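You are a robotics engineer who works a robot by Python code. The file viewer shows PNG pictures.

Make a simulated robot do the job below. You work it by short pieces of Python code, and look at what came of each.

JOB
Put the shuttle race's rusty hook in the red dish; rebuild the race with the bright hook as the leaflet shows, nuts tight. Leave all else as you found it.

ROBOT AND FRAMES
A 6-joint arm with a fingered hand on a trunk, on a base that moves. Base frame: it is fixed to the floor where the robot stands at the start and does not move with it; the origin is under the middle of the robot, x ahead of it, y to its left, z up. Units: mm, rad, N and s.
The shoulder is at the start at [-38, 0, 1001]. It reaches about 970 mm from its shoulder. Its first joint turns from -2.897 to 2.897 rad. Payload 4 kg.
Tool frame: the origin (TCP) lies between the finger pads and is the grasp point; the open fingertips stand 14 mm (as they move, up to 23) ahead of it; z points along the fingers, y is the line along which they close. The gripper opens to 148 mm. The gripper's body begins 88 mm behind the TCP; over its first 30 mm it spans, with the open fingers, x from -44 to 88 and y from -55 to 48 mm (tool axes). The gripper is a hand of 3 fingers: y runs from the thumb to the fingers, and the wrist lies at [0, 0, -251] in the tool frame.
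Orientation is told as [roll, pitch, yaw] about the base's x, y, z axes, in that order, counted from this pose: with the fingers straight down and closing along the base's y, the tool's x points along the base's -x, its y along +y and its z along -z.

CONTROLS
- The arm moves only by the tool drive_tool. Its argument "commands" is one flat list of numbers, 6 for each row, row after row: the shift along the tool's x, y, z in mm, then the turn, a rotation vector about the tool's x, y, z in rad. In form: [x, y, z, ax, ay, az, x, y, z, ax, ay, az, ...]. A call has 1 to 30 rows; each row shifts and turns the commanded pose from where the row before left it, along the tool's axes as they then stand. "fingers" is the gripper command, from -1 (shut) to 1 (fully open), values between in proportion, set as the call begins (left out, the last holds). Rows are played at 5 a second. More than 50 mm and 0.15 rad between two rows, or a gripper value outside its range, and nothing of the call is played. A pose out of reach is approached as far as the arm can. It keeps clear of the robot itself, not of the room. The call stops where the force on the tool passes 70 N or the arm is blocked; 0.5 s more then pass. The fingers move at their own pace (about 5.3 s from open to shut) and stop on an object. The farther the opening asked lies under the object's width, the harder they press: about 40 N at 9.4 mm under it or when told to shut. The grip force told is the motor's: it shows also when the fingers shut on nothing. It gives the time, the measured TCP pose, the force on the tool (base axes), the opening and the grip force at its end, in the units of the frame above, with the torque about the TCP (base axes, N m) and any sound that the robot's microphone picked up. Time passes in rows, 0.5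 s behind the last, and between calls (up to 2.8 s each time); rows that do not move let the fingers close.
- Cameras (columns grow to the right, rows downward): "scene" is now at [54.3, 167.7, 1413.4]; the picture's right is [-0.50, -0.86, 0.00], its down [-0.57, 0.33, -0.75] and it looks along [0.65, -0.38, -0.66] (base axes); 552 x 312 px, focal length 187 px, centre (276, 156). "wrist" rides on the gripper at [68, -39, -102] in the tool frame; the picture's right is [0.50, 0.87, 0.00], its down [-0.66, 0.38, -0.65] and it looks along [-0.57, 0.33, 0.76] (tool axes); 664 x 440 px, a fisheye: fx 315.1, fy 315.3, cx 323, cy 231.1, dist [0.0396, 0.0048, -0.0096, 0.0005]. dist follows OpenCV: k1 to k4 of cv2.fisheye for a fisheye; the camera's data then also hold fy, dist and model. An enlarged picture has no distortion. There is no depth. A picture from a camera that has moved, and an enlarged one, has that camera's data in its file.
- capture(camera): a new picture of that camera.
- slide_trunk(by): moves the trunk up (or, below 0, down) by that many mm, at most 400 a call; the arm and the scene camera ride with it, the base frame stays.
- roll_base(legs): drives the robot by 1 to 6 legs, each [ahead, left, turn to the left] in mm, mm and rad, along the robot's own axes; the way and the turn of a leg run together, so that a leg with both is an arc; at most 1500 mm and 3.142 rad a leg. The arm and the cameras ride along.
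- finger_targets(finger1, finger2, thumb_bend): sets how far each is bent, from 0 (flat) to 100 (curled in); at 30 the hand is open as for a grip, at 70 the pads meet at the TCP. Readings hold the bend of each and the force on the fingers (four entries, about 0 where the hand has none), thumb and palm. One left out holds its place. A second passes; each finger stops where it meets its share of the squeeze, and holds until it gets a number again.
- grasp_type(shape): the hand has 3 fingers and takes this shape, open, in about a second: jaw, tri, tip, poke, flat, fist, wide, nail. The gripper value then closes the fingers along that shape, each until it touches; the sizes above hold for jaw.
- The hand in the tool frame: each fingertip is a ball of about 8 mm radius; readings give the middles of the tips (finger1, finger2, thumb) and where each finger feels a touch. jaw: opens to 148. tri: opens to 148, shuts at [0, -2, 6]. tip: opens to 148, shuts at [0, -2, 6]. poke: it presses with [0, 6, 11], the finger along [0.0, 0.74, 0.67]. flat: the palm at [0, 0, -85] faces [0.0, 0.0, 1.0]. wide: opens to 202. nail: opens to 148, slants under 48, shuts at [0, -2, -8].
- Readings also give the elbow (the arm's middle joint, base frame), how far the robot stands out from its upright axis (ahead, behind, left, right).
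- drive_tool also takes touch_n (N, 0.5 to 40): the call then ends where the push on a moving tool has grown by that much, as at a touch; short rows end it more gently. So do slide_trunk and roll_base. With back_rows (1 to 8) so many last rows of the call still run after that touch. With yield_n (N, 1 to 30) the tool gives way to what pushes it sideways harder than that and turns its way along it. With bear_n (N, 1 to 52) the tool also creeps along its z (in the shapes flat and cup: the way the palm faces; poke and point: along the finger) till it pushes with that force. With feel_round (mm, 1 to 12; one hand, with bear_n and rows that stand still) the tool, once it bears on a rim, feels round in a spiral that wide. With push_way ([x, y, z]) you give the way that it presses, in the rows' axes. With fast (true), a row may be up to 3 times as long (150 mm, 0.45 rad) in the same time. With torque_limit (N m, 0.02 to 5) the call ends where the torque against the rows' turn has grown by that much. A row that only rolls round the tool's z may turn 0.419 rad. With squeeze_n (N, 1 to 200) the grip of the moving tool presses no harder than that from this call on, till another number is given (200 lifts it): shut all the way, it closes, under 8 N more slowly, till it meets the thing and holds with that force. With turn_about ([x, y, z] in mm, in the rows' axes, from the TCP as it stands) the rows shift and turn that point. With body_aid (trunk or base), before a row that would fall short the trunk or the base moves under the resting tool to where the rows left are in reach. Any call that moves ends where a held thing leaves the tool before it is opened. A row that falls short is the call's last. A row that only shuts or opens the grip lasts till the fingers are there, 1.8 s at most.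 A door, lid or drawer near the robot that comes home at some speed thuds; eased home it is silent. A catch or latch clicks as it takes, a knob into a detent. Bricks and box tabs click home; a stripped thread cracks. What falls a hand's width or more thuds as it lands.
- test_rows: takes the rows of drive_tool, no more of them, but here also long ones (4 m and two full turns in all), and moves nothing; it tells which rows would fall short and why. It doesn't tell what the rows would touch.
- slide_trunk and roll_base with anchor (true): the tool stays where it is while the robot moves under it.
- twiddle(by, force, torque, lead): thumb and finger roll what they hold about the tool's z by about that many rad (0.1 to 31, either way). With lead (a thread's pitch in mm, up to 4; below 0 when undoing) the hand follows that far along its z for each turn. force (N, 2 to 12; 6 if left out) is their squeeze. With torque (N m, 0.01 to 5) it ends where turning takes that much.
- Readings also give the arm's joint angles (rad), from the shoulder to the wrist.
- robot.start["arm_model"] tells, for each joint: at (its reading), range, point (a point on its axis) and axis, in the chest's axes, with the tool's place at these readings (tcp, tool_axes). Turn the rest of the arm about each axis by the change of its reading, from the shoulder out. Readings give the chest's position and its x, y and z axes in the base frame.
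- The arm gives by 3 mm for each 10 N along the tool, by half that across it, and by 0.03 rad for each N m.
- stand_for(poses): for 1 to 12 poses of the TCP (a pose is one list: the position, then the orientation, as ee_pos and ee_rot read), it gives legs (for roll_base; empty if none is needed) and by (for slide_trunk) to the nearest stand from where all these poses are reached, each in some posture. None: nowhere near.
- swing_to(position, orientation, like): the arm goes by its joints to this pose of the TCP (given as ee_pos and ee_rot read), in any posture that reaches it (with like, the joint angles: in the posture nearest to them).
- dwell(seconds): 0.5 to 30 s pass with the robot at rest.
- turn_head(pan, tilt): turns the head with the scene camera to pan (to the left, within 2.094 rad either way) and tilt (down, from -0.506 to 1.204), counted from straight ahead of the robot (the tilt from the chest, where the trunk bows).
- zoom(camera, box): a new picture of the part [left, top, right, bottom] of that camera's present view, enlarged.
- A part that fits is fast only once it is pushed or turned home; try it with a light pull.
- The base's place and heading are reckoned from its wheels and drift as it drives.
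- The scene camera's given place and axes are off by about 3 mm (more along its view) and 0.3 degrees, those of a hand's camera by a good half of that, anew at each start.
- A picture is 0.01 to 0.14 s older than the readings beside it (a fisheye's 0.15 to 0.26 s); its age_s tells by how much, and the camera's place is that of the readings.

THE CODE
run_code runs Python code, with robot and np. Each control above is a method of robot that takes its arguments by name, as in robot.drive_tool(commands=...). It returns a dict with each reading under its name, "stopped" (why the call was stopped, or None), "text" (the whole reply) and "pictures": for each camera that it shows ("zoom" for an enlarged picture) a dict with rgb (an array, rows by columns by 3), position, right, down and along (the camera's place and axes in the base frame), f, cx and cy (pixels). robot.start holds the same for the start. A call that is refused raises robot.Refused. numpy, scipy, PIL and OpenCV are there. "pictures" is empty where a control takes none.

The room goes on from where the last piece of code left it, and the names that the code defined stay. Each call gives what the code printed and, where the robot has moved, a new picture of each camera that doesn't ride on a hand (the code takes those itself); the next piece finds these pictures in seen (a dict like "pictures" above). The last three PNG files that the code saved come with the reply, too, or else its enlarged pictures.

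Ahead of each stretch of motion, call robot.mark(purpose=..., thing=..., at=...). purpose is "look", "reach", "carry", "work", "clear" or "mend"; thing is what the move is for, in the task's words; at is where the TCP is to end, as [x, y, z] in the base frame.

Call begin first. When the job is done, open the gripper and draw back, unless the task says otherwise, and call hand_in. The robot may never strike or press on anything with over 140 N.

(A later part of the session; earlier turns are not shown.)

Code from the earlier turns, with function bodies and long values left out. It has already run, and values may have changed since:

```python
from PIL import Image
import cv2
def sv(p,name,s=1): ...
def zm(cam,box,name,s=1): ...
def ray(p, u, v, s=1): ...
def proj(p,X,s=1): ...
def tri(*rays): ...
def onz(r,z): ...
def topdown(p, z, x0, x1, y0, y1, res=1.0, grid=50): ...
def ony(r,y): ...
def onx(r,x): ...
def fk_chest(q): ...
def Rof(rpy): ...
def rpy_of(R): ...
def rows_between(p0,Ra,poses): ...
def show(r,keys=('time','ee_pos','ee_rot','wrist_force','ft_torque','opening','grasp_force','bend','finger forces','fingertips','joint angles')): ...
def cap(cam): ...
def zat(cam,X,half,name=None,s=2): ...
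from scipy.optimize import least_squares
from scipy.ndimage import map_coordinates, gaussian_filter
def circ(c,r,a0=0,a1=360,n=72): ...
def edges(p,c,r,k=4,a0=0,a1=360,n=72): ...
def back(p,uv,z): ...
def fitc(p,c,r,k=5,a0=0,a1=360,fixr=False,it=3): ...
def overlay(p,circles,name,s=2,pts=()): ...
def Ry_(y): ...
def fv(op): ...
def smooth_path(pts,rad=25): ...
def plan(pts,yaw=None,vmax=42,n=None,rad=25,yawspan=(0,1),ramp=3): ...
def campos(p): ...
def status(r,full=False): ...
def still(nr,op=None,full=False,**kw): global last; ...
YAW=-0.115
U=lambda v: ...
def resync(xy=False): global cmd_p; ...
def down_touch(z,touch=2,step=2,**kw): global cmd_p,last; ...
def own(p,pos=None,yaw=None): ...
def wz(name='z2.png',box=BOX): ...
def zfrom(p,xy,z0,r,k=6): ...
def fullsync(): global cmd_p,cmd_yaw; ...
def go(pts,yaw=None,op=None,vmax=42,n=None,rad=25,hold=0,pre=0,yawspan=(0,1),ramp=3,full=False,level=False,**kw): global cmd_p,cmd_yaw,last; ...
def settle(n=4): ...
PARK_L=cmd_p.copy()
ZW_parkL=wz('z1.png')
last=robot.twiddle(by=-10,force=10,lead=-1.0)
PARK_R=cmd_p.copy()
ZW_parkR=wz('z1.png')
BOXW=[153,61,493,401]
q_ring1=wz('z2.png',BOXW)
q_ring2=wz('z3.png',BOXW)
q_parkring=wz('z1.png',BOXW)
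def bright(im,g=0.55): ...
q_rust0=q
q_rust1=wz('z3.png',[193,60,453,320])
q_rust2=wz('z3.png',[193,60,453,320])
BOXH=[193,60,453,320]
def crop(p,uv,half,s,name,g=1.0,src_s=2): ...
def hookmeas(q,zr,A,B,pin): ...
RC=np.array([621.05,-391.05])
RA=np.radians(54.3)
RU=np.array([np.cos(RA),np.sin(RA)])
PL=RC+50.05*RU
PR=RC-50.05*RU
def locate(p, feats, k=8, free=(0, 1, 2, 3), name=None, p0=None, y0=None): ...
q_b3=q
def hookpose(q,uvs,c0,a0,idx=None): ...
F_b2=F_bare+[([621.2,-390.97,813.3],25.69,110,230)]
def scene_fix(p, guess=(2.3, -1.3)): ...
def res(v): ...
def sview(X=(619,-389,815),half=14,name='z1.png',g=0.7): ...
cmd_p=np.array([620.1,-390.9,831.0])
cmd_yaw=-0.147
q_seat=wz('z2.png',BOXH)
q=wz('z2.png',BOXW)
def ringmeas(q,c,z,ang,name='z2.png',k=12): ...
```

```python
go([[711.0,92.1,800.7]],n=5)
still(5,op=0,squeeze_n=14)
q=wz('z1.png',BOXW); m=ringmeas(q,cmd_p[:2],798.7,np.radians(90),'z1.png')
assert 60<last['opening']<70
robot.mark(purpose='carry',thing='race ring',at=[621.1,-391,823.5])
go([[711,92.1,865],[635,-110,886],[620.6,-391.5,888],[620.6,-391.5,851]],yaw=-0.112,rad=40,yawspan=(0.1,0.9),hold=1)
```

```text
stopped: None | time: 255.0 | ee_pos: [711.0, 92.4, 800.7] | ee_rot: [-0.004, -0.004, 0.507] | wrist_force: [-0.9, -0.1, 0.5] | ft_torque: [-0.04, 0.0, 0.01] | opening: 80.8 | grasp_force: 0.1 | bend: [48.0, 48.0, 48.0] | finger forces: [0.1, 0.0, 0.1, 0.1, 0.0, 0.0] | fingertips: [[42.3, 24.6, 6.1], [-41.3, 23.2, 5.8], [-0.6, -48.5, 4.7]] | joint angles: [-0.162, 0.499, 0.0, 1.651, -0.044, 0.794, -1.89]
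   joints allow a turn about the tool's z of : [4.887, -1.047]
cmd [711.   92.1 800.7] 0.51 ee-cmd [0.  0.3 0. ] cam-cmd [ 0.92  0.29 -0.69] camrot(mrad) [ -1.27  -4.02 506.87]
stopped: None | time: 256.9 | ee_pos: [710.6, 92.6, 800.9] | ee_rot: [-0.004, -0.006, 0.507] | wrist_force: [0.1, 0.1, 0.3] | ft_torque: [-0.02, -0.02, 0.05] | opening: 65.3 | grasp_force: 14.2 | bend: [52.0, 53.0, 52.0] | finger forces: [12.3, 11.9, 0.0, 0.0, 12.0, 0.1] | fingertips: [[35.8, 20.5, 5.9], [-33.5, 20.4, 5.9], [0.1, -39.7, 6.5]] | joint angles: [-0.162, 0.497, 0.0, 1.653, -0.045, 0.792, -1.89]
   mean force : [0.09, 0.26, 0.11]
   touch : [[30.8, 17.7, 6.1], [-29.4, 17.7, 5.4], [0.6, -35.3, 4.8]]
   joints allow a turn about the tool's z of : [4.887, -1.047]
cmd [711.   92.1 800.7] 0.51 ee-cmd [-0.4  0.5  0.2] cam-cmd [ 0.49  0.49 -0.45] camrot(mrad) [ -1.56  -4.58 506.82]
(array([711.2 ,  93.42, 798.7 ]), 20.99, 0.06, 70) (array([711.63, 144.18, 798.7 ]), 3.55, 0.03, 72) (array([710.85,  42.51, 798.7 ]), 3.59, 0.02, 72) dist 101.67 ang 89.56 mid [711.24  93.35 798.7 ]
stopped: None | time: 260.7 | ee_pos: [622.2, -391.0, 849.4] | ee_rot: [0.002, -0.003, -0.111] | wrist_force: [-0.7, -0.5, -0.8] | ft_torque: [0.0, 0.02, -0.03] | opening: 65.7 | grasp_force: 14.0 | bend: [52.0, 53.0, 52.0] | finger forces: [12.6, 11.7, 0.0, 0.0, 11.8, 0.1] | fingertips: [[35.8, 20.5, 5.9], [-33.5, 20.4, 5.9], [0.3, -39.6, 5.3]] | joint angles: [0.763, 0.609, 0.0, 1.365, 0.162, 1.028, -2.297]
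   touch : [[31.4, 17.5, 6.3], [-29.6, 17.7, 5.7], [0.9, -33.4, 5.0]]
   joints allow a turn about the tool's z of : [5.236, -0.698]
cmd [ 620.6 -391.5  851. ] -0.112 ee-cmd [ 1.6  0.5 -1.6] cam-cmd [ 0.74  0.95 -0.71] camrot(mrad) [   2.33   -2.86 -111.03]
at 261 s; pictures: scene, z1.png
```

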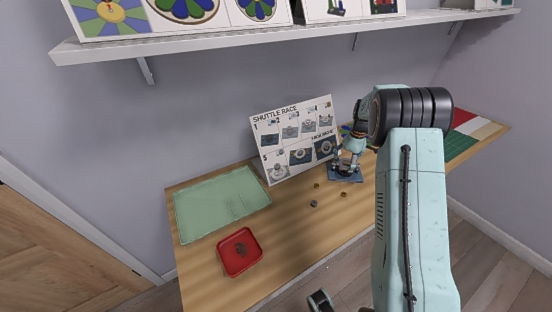

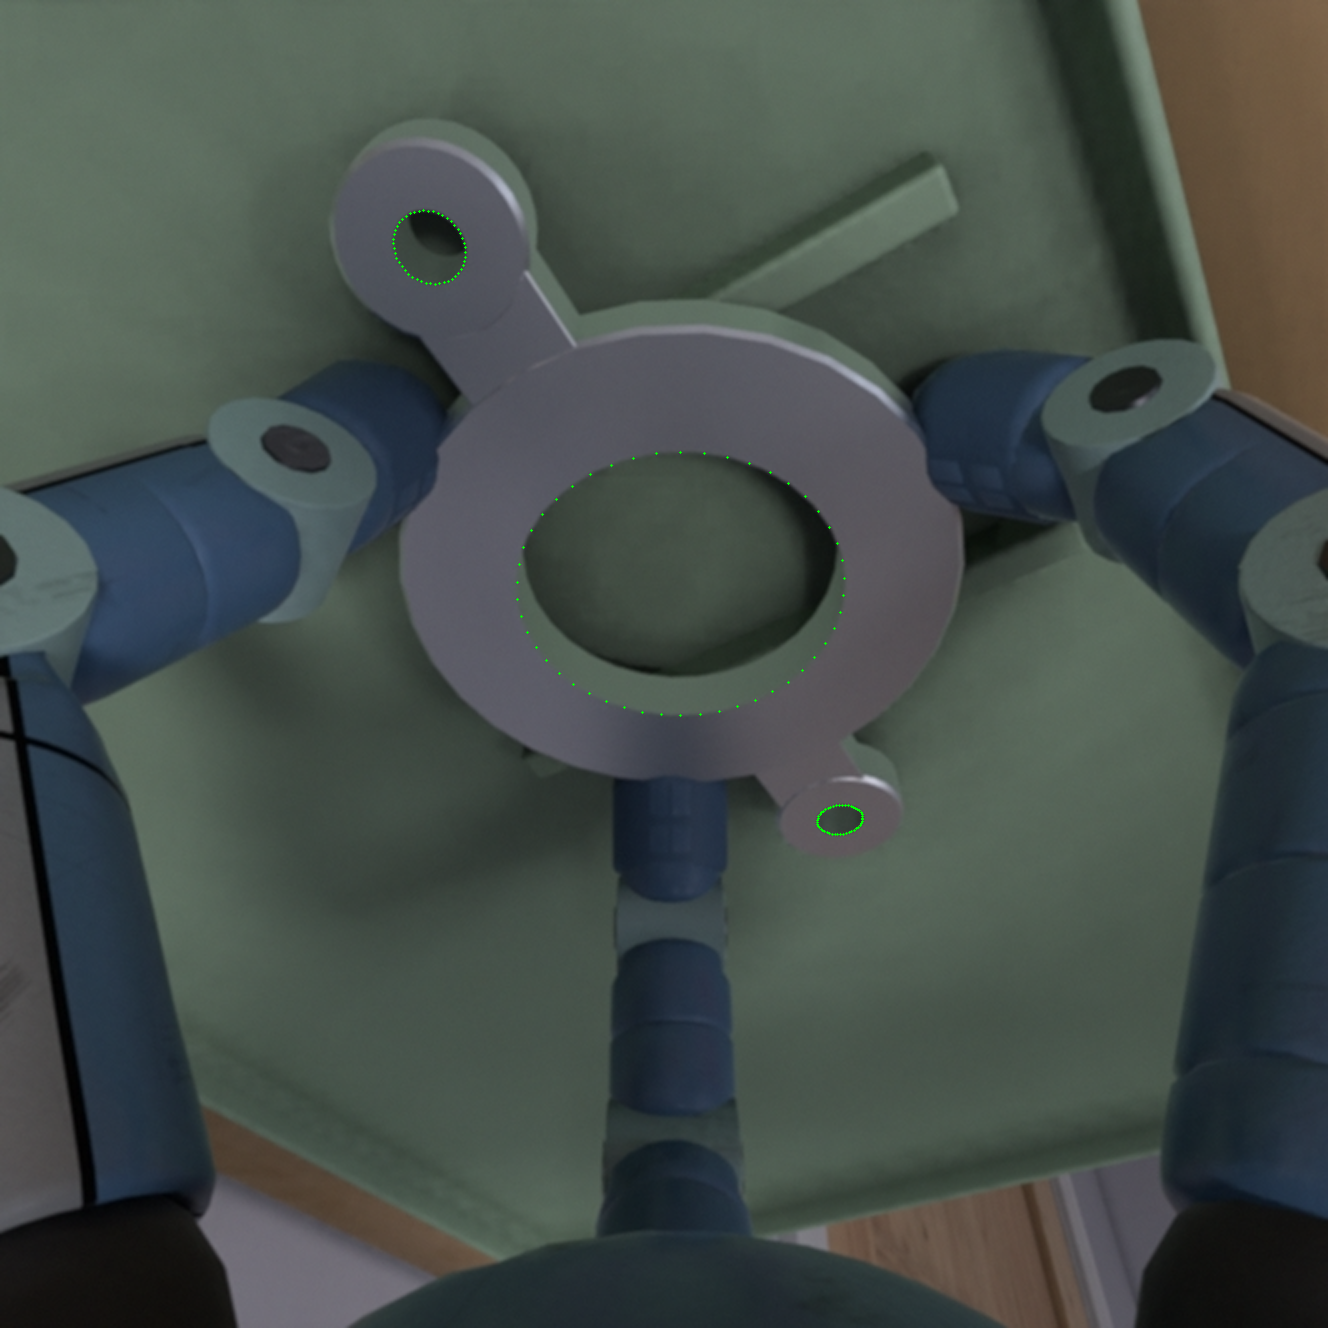

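```python
fullsync()
q=wz('z2.png',BOXW); q_r3=q
Sb=sview((619,-389,825),18)
```

```text
sync [ 622.87 -391.07  849.84] -0.11301679957957902
at 261 s; pictures: z2.png, z1.png
```

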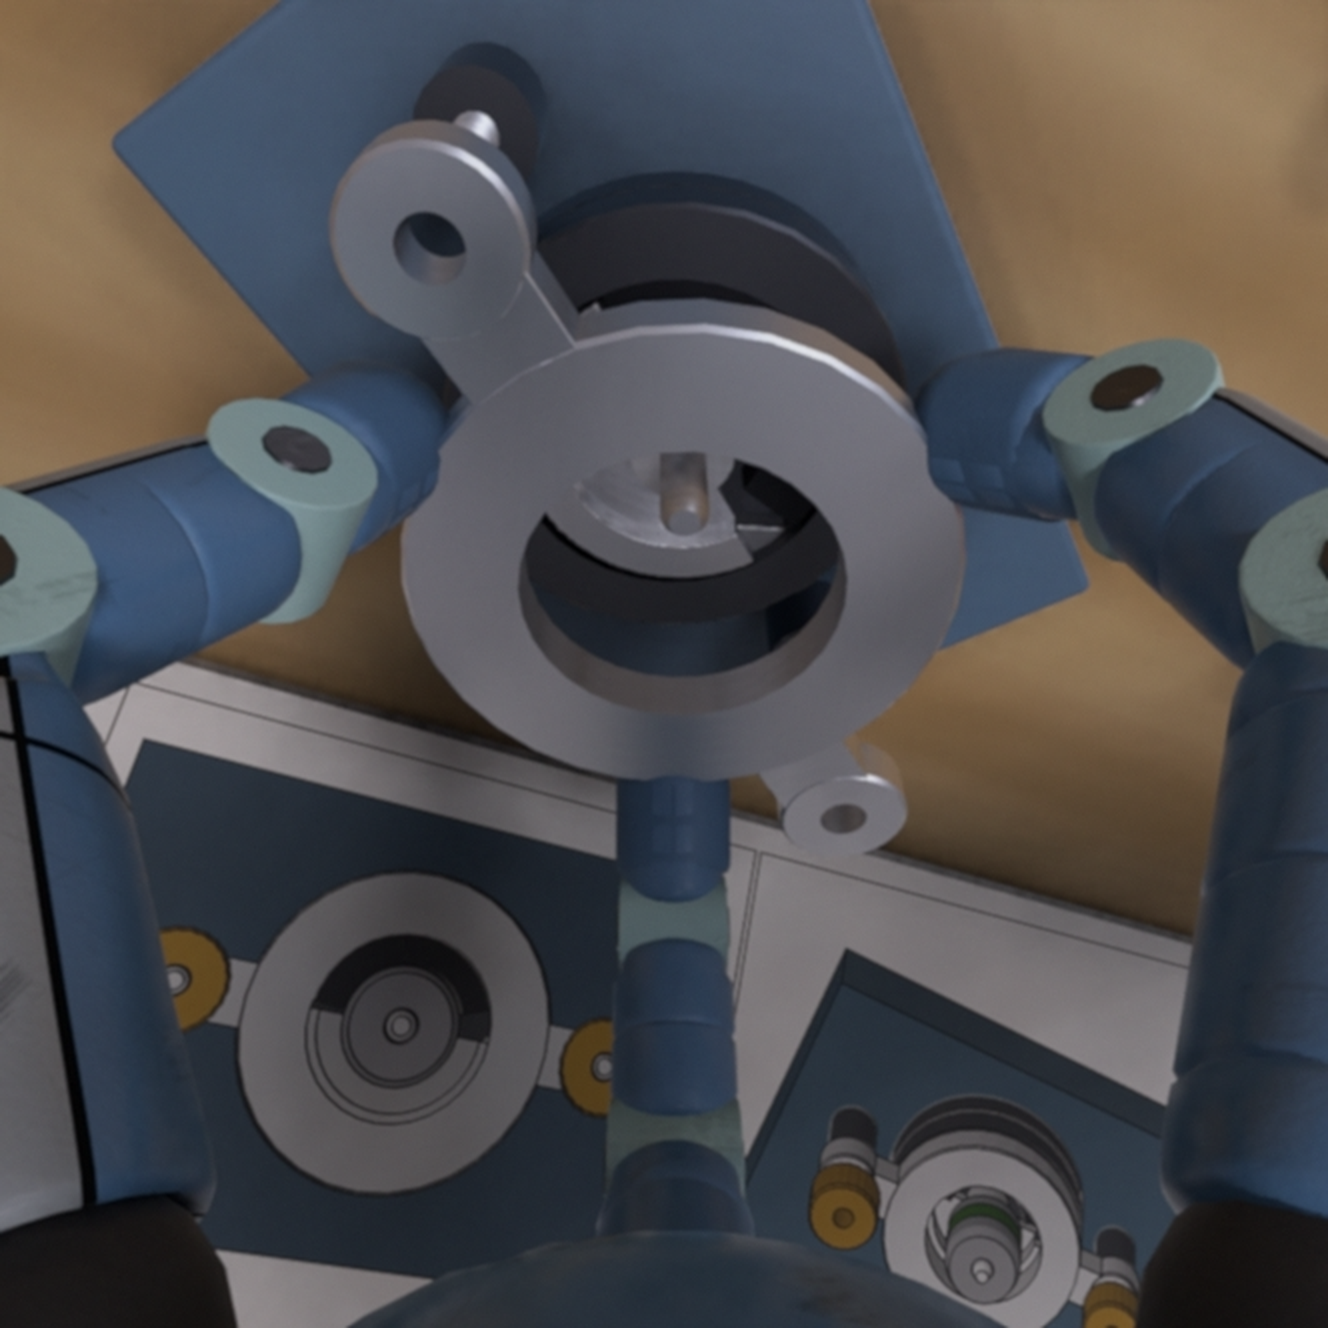

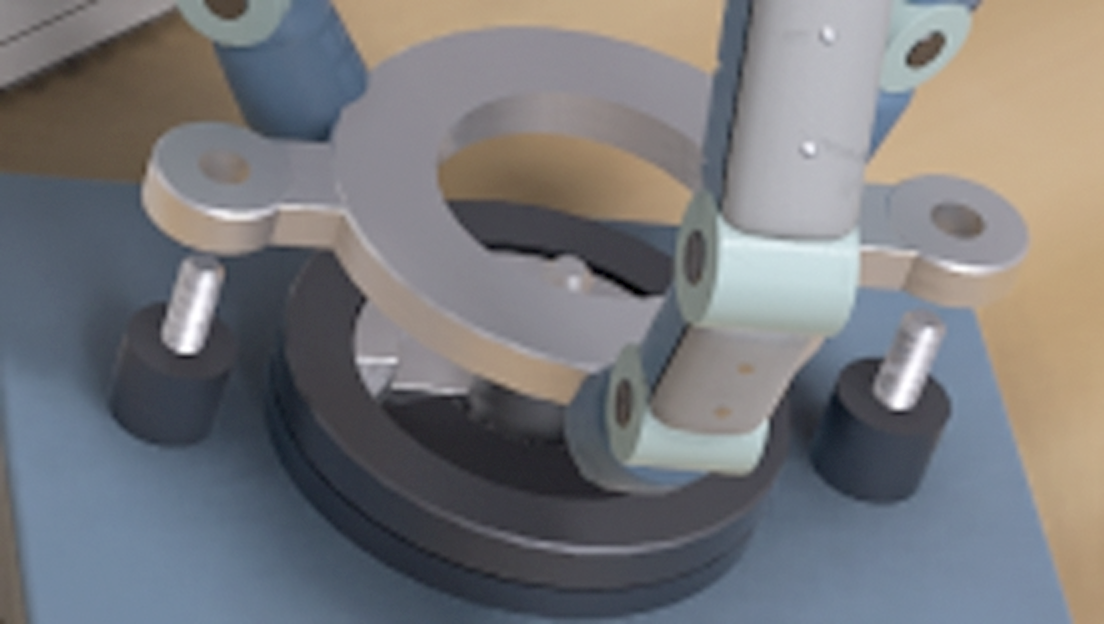

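```python
RV=np.array([-RU[1],RU[0]])
def line_edges(p,A,B,k=5,n=30):
    im=gaussian_filter(p['rgb'].astype(float),(0.8,0.8,0)); ch=im[...,2]-im[...,0]
    P=np.linspace(A,B,n); uv=proj(p,P); t=uv[-1]-uv[0]; m=np.array([t[1],-t[0]])/np.linalg.norm(t)
    s=np.arange(-k,k+.01,0.2); out=[]
    for qv in uv:
        pts=qv+s[:,None]*m
        if pts.min()<0 or pts.max()>im.shape[0]-1: continue
        pr=map_coordinates(ch,[pts[:,1],pts[:,0]],order=1)
        if not (min(pr[0],pr[-1])<-20 and max(pr[0],pr[-1])>15): continue
        g=abs(gaussian_filter(np.gradient(pr),3)); i=g.argmax()
        if 0<i<len(s)-1: out.append(pts[i])
    return np.array(out).reshape(-1,2)
ZP=797.5
def uvw(u,v,z=None): return np.r_[RC+u*RU+v*RV,ZP if z is None else z]
def plate_lines(d): return [(uvw(d[0],-46),uvw(d[0],45),RU,d[0]),(uvw(d[1],-10),uvw(d[1],45),RU,d[1]),(uvw(-70,d[2]),uvw(-10,d[2]),RV,d[2]),(uvw(-70,d[3]),uvw(70,d[3]),RV,d[3])]
D0=[-73,73,-47.5,48]
for nm,p,p0,y0 in [('rust0',q_rust0,[619.85,-389.5,855.1],YAW),('rust2',q_rust2,[620.9,-392.7,849.6],YAW),('b3',q_b3,[620.3,-389.5,847.4],-0.112),('rust1',q_rust1,[620.1,-391.8,833],YAW),('seat',q_seat,[619.7,-390.6,831.5],-0.144)]:
    xx=locate(p,F_b2,p0=p0,y0=y0); qq=own(p,xx[:3],xx[3]); o=[]
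    for A,B,nv,d in plate_lines(D0):
        e=line_edges(qq,A,B,10)
        if len(e)>3:
            P=back(qq,e,ZP)[:,:2]-RC; tt=P@np.array([-nv[1],nv[0]]); c=np.polyfit(tt,P@nv,1); o.append((len(e),round(float(np.median(P@nv)),2),round(float(np.median(tt)),0),round(float(c[0]),4)))
        else: o.append(None)
    print(nm,o)
```

```text
located [ 619.78 -389.56  855.24] -0.1153 med res 0.07 n 315
rust0 [(6, -73.81, -26.0, 0.0019), (13, 73.81, 13.0, 0.0038), (23, -49.14, 37.0, 0.0015), (15, 49.2, -3.0, 0.0012)]
located [ 620.84 -392.76  849.67] -0.1143 med res 0.068 n 315
rust2 [(6, -73.7, -26.0, 0.0026), (5, 73.98, 7.0, 0.2685), (26, -48.95, 36.0, 0.0024), (20, 49.22, -10.0, 0.0009)]
located [ 620.25 -389.5   847.37] -0.1118 med res 0.062 n 319
b3 [(4, -73.77, -23.0, 0.0049), (6, 73.89, 6.0, 0.0046), (23, -49.15, 33.0, 0.0021), (19, 49.16, -12.0, 0.0018)]
located [ 620.09 -391.82  832.97] -0.1142 med res 0.07 n 316
rust1 [(5, -73.68, -18.0, 0.0019), (10, 74.11, 12.0, 0.0664), (19, -49.03, 33.0, 0.0027), (17, 49.22, -3.0, 0.001)]
located [ 619.77 -390.61  831.04] -0.1435 med res 0.066 n 313
seat [(5, -73.74, -15.0, 0.0013), (16, 74.02, 17.0, 0.0061), (11, -49.27, 39.0, 0.0009), (15, 49.16, 2.0, 0.0131)]
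at 261 s; pictures: none, as the robot has not moved
```

```python
D1=[-73.74,73.93,-49.1,49.2]
def locate2(p,feats=(),p0=None,y0=None,k=12):
    x=np.r_[cmd_p if p0 is None else p0,cmd_yaw if y0 is None else y0].astype(float)
    for kk in (k,6,5):
        q=own(p,x[:3],x[3]); Ls=plate_lines(D1); E=[line_edges(q,A,B,kk,60) for A,B,_,_ in Ls]
        Ec=[edges(q,np.array(f[0],float),f[1],2.5,*(f[2:] or (0,360)),n=36) for f in feats] if kk<k else []
        def res(y):
            q=own(p,y[:3],y[3])
            return np.concatenate([(back(q,e,ZP)[:,:2]-RC)@l[2]-l[3] for e,l in zip(E,Ls) if len(e)]+[np.linalg.norm(back(q,e,f[0][2])[:,:2]-f[0][:2],axis=1)-f[1] for e,f in zip(Ec,feats) if len(e)])
        s=least_squares(res,x,loss='cauchy',f_scale=0.15 if kk<k else 0.5,x_scale=[1,1,1,.02]); x=s.x
    print('located',x[:3],round(x[3],4),'med res',round(np.median(abs(s.fun)),3),'n',[len(e) for e in E])
    return x
def ring_in_hand(p,x):
    q=own(p,x[:3],x[3]); z=x[2]-0.7
    for i in range(2):
        f=fitc(q,[*x[:2],z],20.7,k=10); u=np.r_[RU,0]
        a=fitc(q,f[0]+50.05*u,3.5,k=5)[0]; b=fitc(q,f[0]-50.05*u,3.5,k=7)[0]; D=np.linalg.norm(a-b)
        if i==0: z=q['position'][2]-(q['position'][2]-z)*100.1/D
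    d=a-b; ang=np.arctan2(d[1],d[0])
    print('ring top z',round(z,2),'below TCP',round(x[2]-z,2),'holes-studs',a[:2]-PL,b[:2]-PR,'dang deg',round(np.degrees(ang-RA),2),'R',f[1])
    return (a+b)[:2]/2-RC,ang-RA,z
for nm,p,p0 in [('ring1',q_ring1,[621.2,-390.4,824]),('ring2',q_ring2,[620,-391.3,847])]:
    xx=locate2(p,p0=p0,y0=YAW); ring_in_hand(p,xx)
x=locate2(q_r3); off,da,zr=ring_in_hand(q_r3,x)
```

```text
located [ 620.67 -390.29  823.05] -0.1095 med res 0.004 n [26, 43, 33, 31]
ring top z 822.23 below TCP 0.83 holes-studs [-0.96  0.28] [-0.99  0.33] dang deg -0.02 R 20.45
located [ 620.43 -392.25  844.94] -0.1101 med res 0.007 n [23, 39, 32, 28]
ring top z 843.69 below TCP 1.25 holes-studs [-1.31 -1.07] [-0.88 -1.38] dang deg 0.3 R 20.59
located [ 622.43 -390.67  850.2 ] -0.107 med res 0.006 n [19, 27, 36, 28]
ring top z 849.73 below TCP 0.47 holes-studs [0.93 1.11] [1.31 0.83] dang deg 0.27 R 20.65
at 261 s; pictures: none, as the robot has not moved
```

```python
def scene_check(p,zr,off=(0,0),name='z1.png'):
    cs=[]
    for P,g in ((PL,np.array([-0.35,1.47])),(PR,np.array([-3.19,0.92]))):
        st=fitc(p,[*(P+g),829.3],2.05,k=3,fixr=True); po=fitc(p,[*(P+g),813.3],7.9,k=4)
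        h=fitc(p,[*(P+g+off),zr],3.55,k=7); cs+=[st[:2],po[:2],h[:2]]
        v=U(np.r_[P-p['position'][:2]]); lat=np.array([-v[1],v[0]])
        print('hole-stud lat',round((h[0]-st[0])[:2]@lat,2),'along',round((h[0]-st[0])[:2]@v,2),'| hole-post lat',round((h[0]-po[0])[:2]@lat,2),'along',round((h[0]-po[0])[:2]@v,2),'lat dir',lat,h[1:])
    if name: overlay(p,cs,name)
scene_check(Sb,zr,off)
```

```text
hole-stud lat 0.99 along -2.08 | hole-post lat 1.12 along -1.81 lat dir [0.81 0.59] (3.59, 0.04, 72)
hole-stud lat 1.03 along -1.73 | hole-post lat 1.03 along -1.55 lat dir [0.88 0.47] (3.61, 0.04, 72)
at 261 s; pictures: z1.png
```

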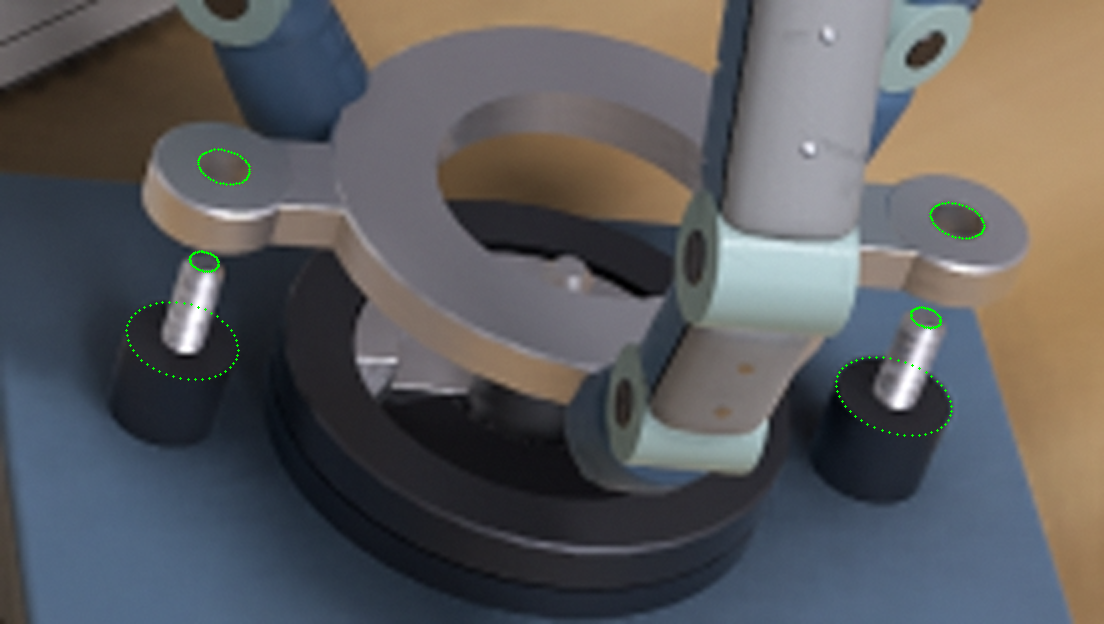

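```python
cmd_p=np.array([622.4,-390.7,849.5])
go([cmd_p+[-0.8,-0.7,-3],cmd_p+[-0.8,-0.7,-9.3]],yaw=cmd_yaw-0.003,vmax=2.5,ramp=1,rad=1,hold=2)
q=wz('z2.png',BOXW); x=locate2(q); off,da,zr=ring_in_hand(q,x)
Sb=zat('scene',(619,-389,825),18); scene_check(Sb,zr-1,off)
```

```text
stopped: None | time: 262.2 | ee_pos: [620.0, -391.8, 839.8] | ee_rot: [0.002, -0.005, -0.111] | wrist_force: [-0.7, 0.5, -0.7] | ft_torque: [-0.01, 0.02, -0.01] | opening: 65.7 | grasp_force: 14.4 | bend: [52.0, 53.0, 52.0] | finger forces: [12.8, 11.7, 0.1, 0.1, 11.7, 0.0] | fingertips: [[35.8, 20.5, 5.9], [-33.5, 20.4, 5.9], [0.3, -39.6, 5.3]] | joint angles: [0.763, 0.62, 0.0, 1.375, 0.164, 1.007, -2.302]
   mean force : [0.44, 0.31, -0.69]
   touch : [[31.2, 18.5, 5.5], [-30.4, 17.9, 6.2], [0.4, -33.9, 5.0]]
   joints allow a turn about the tool's z of : [5.236, -0.698]
cmd [ 621.6 -391.4  840.2] -0.116 ee-cmd [-1.6 -0.4 -0.4] cam-cmd [-1.08  0.24 -0.77] camrot(mrad) [   2.36   -3.66 -111.15]
located [ 620.2  -391.74  839.82] -0.106 med res 0.002 n [24, 42, 31, 32]
ring top z 839.41 below TCP 0.42 holes-studs [-1.4   0.02] [-0.95 -0.31] dang deg 0.32 R 20.67
hole-stud lat -0.89 along -1.0 | hole-post lat -1.16 along 0.52 lat dir [0.81 0.59] (3.64, 0.04, 68)
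hole-stud lat -1.4 along 0.3 | hole-post lat -1.19 along 1.17 lat dir [0.88 0.47] (3.6, 0.04, 72)
at 262 s; pictures: scene, z2.png, z1.png
```

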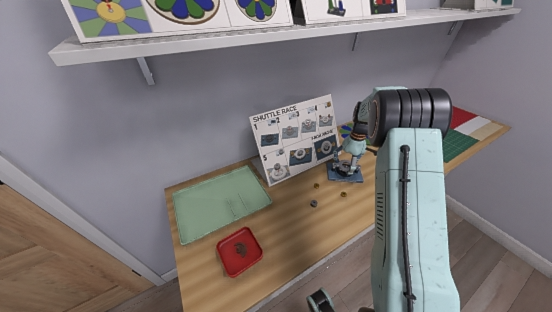

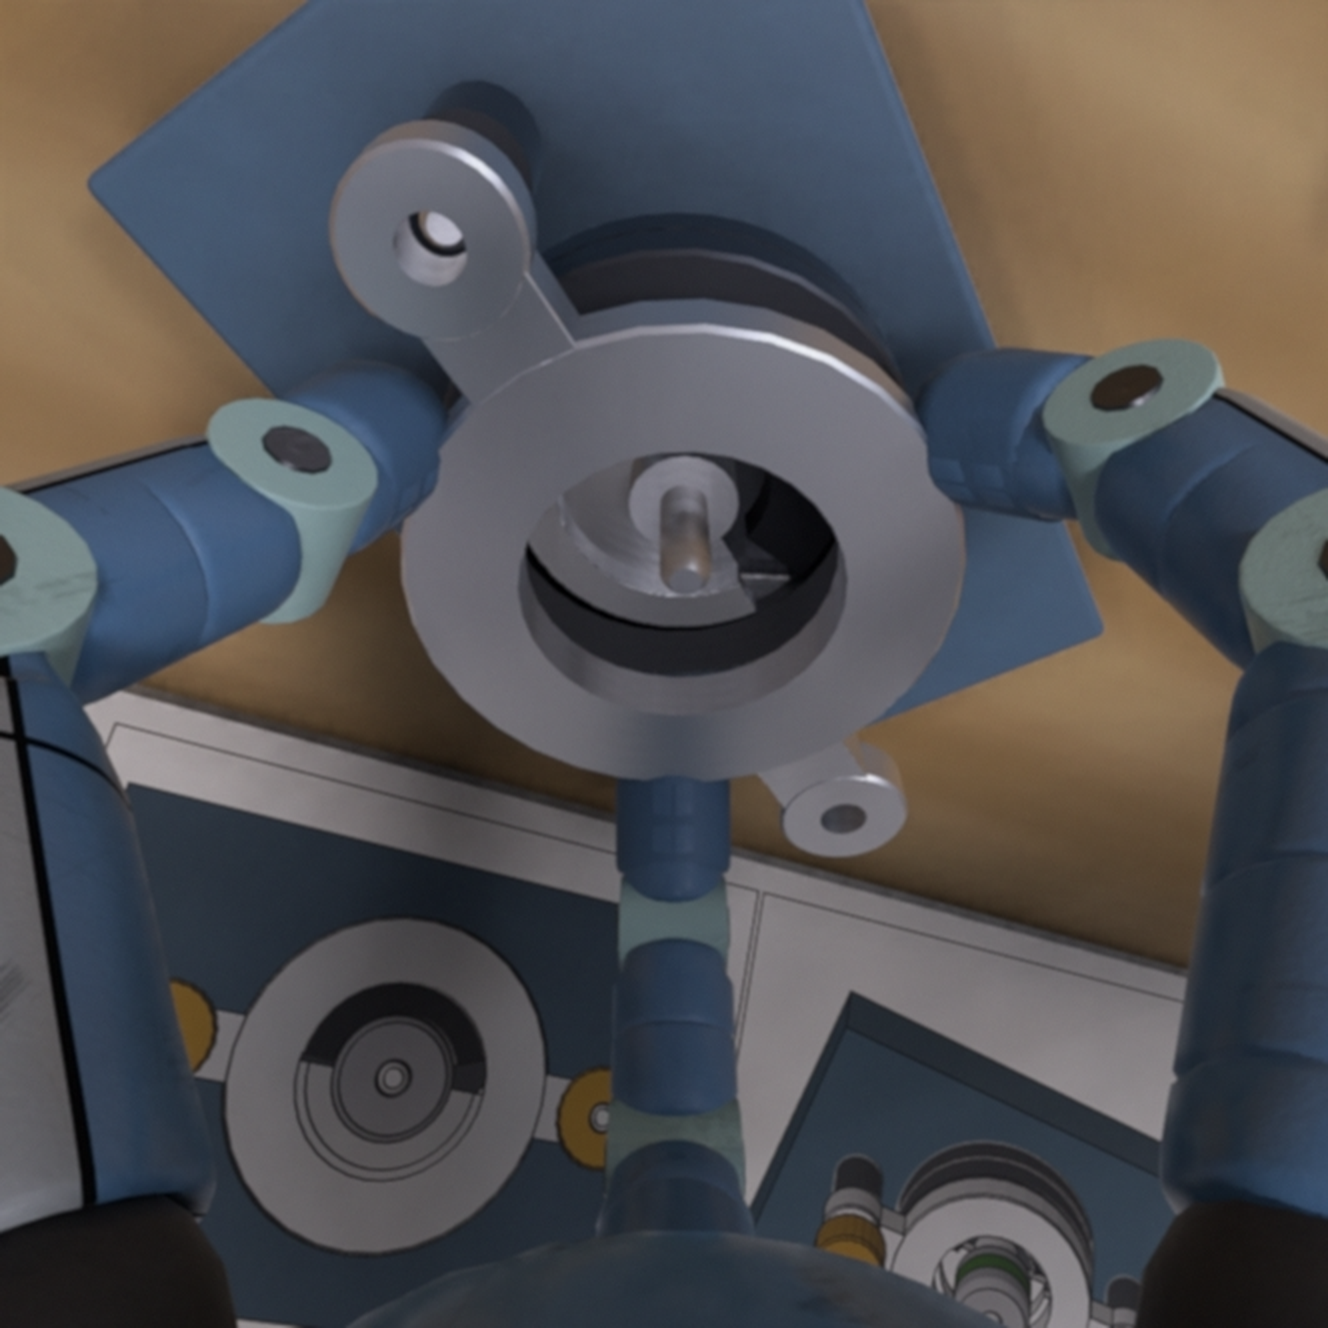

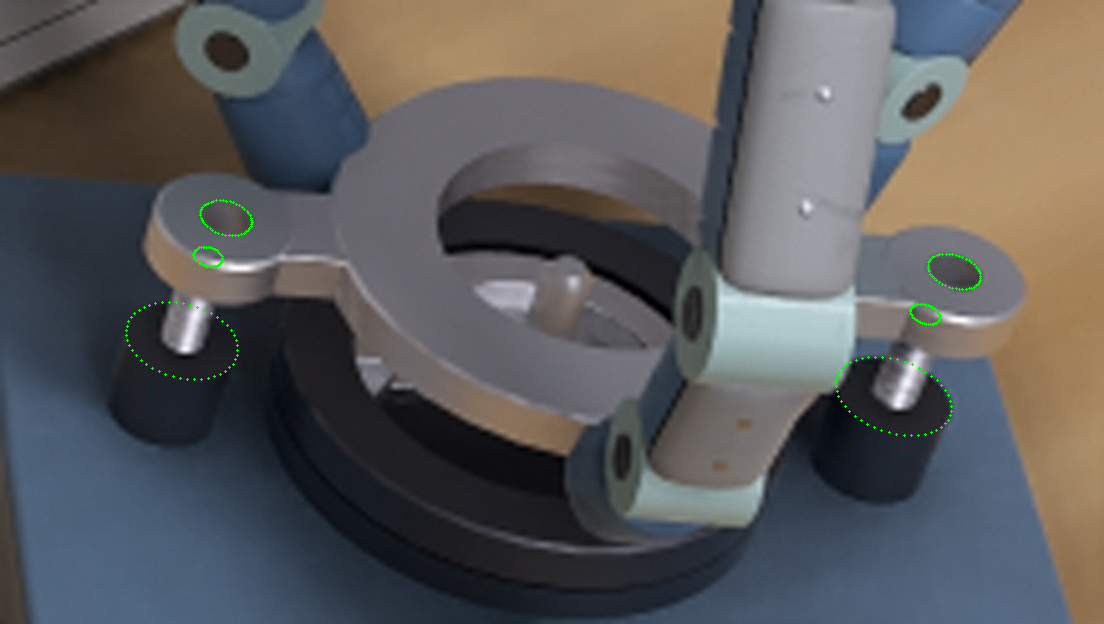

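```python
go([cmd_p+[1.0,0.15,-0.3],cmd_p+[1.0,0.15,-6.5]],vmax=1.2,ramp=1,rad=0.3,touch_n=3,hold=2)
if last['stopped']: resync()
q=wz('z2.png',BOXW); x=locate2(q); off,da,zr=ring_in_hand(q,x)
Sb=zat('scene',(619,-389,825),18); scene_check(Sb,zr-1,off)
```

```text
stopped: None | time: 264.2 | ee_pos: [619.4, -393.2, 833.2] | ee_rot: [0.002, -0.005, -0.111] | wrist_force: [-0.1, 0.1, -0.9] | ft_torque: [-0.02, -0.01, 0.01] | opening: 65.7 | grasp_force: 14.2 | bend: [52.0, 53.0, 52.0] | finger forces: [12.7, 11.7, 0.1, 0.0, 11.7, 0.1] | fingertips: [[35.8, 20.5, 5.9], [-33.5, 20.4, 5.9], [0.3, -39.6, 5.3]] | joint angles: [0.761, 0.628, 0.0, 1.379, 0.166, 0.995, -2.302]
   mean force : [-0.19, 0.0, -0.42]
   touch : [[30.7, 17.8, 6.4], [-30.5, 18.2, 6.0], [1.2, -33.8, 4.5]]
   joints allow a turn about the tool's z of : [5.236, -0.698]
cmd [ 622.6  -391.25  833.7 ] -0.116 ee-cmd [-3.2  -1.95 -0.5 ] cam-cmd [-3.63 -0.2   1.2 ] camrot(mrad) [   2.05   -1.75 -109.56]
located [ 620.74 -391.46  833.76] -0.1061 med res 0.004 n [24, 45, 30, 31]
ring top z 833.24 below TCP 0.52 holes-studs [-0.72  0.36] [-0.02 -0.15] dang deg 0.5 R 20.69
hole-stud lat -0.79 along 0.18 | hole-post lat -0.61 along 0.52 lat dir [0.81 0.59] (3.62, 0.08, 62)
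hole-stud lat -0.67 along 0.93 | hole-post lat -0.66 along 1.06 lat dir [0.88 0.47] (3.67, 0.08, 70)
at 264 s; pictures: scene, z2.png, z1.png
```

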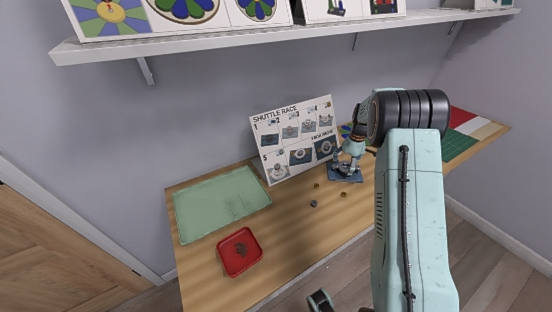

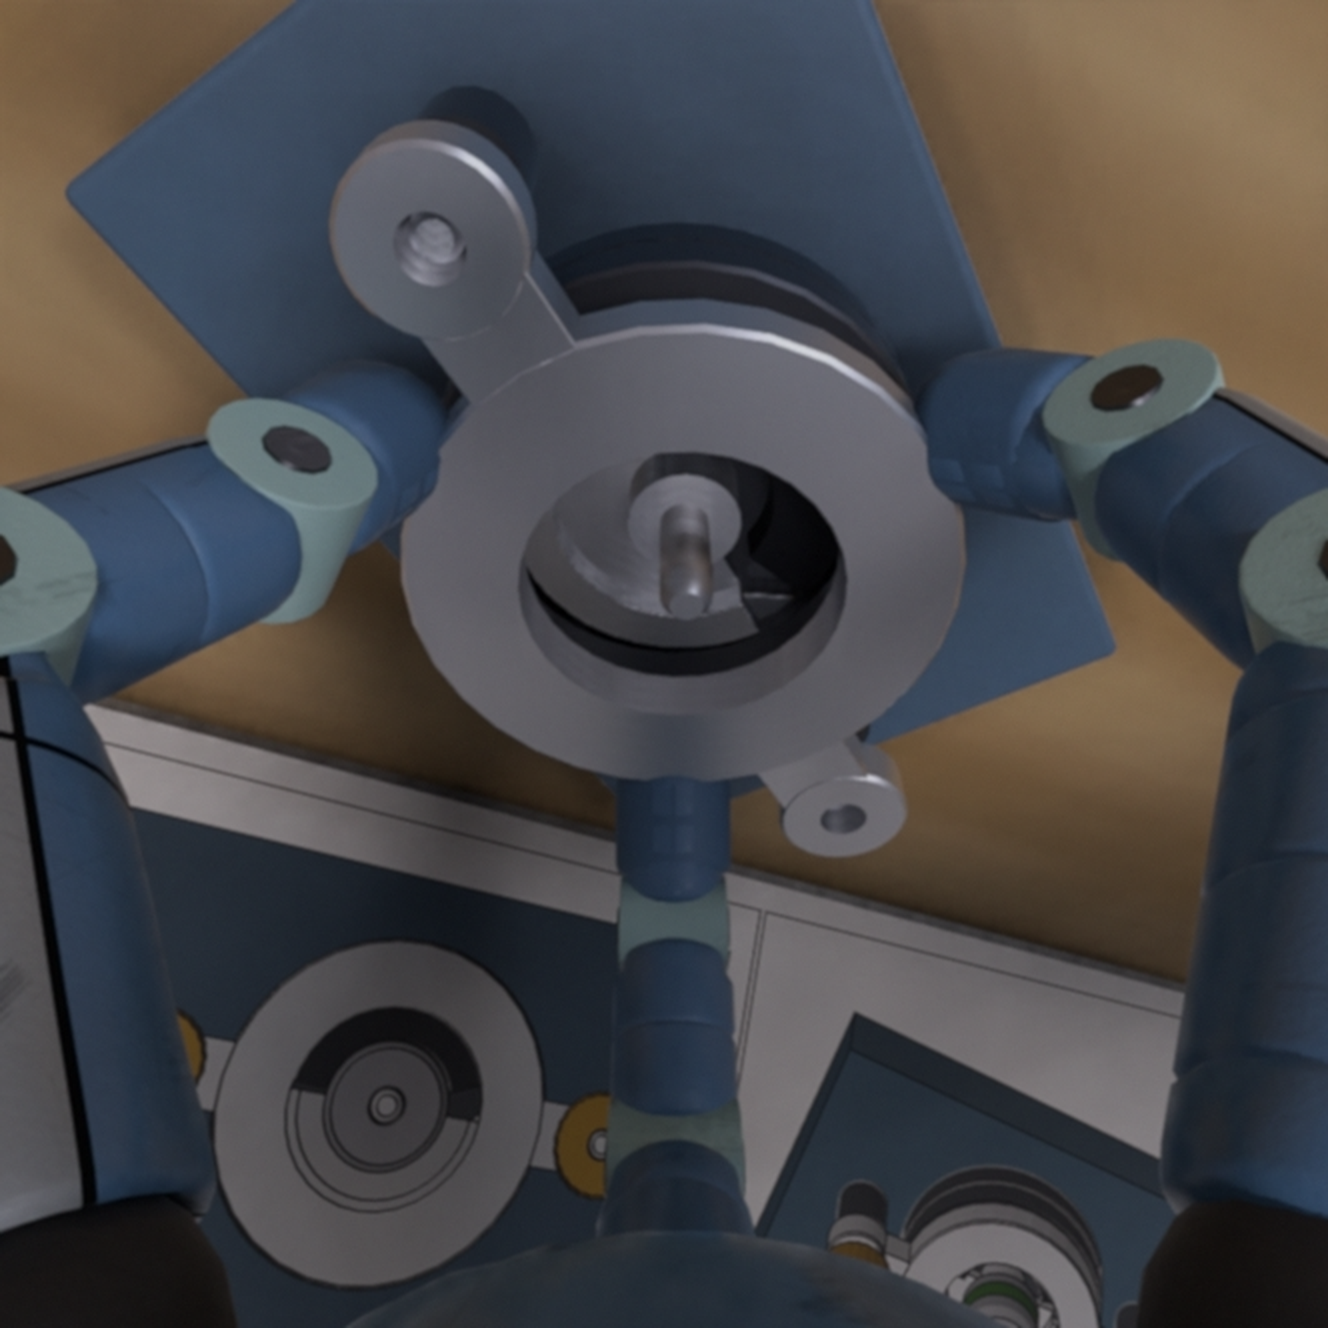

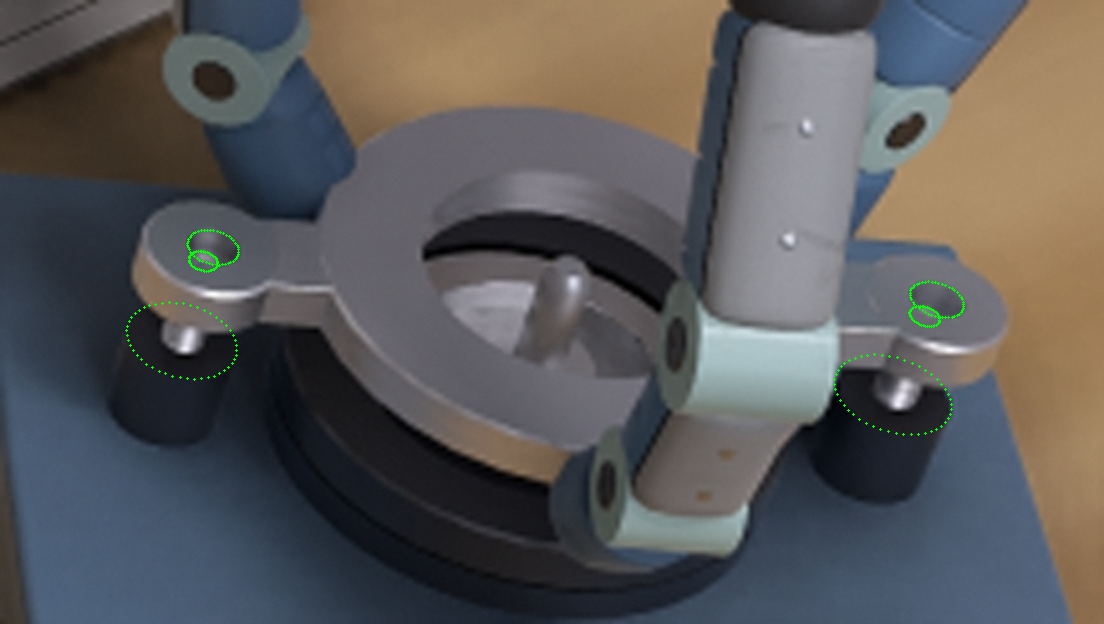

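```python
go([cmd_p+[0.5,0.2,-2],cmd_p+[0.5,0.2,-14.5]],vmax=1.5,ramp=1,rad=0.5,touch_n=4)
fullsync()
q=wz('z2.png',BOXW); x=locate2(q); off,da,zr=ring_in_hand(q,x)
Sb=sview((619,-389,825),18)
for nm,p,P in (('L',ZW_parkL,PARK_L),('R',ZW_parkR,PARK_R)):
    qq=own(p,P,YAW); print(nm,P,fitc(qq,[P[0],P[1]+0.5,P[2]-0.5],3.3,k=10))
```

```text
stopped: stopped in row 11: the force on the tool changed by as much as was asked; the commanded pose now lies on the row's line, as far along as the tool got | time: 267.1 | ee_pos: [621.5, -392.2, 822.2] | ee_rot: [0.002, -0.005, -0.111] | wrist_force: [-0.4, -0.7, 1.0] | ft_torque: [-0.02, -0.01, 0.01] | opening: 65.7 | grasp_force: 13.9 | bend: [52.0, 53.0, 52.0] | finger forces: [13.6, 12.3, 0.1, 0.1, 11.9, 0.1] | fingertips: [[35.8, 20.5, 5.9], [-35.1, 20.5, 5.1], [0.0, -39.1, 4.8]] | joint angles: [0.759, 0.646, 0.0, 1.384, 0.168, 0.974, -2.304]
   touch : [[31.9, 18.2, 6.2], [-29.9, 18.7, 5.7], [0.7, -34.1, 4.5]]
   joints allow a turn about the tool's z of : [5.236, -0.698]
   stopped in row 11 : the force on the tool changed by as much as was asked; the commanded pose now lies on the row's line, as far along as the tool got
cmd [ 623.1  -391.05  819.2 ] -0.116 ee-cmd [-1.6  -1.15  3.  ] cam-cmd [-3.15 -0.89  2.96] camrot(mrad) [   1.84   -2.76 -108.89]
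sync [ 621.83 -392.37  822.18] -0.11194741733258218
located [ 620.89 -391.73  821.56] -0.1059 med res 0.002 n [26, 43, 32, 32]
ring top z 820.6 below TCP 0.97 holes-studs [-0.02 -0.02] [ 0.2  -0.21] dang deg 0.16 R 20.78
L [ 625.   -235.    795.17] (array([ 625.39, -234.36,  794.67]), 3.29, 0.0, 72)
R [ 535.   -300.    795.62] (array([ 535.16, -300.13,  795.12]), 3.27, 0.0, 72)
at 267 s; pictures: scene, z2.png, z1.png
```

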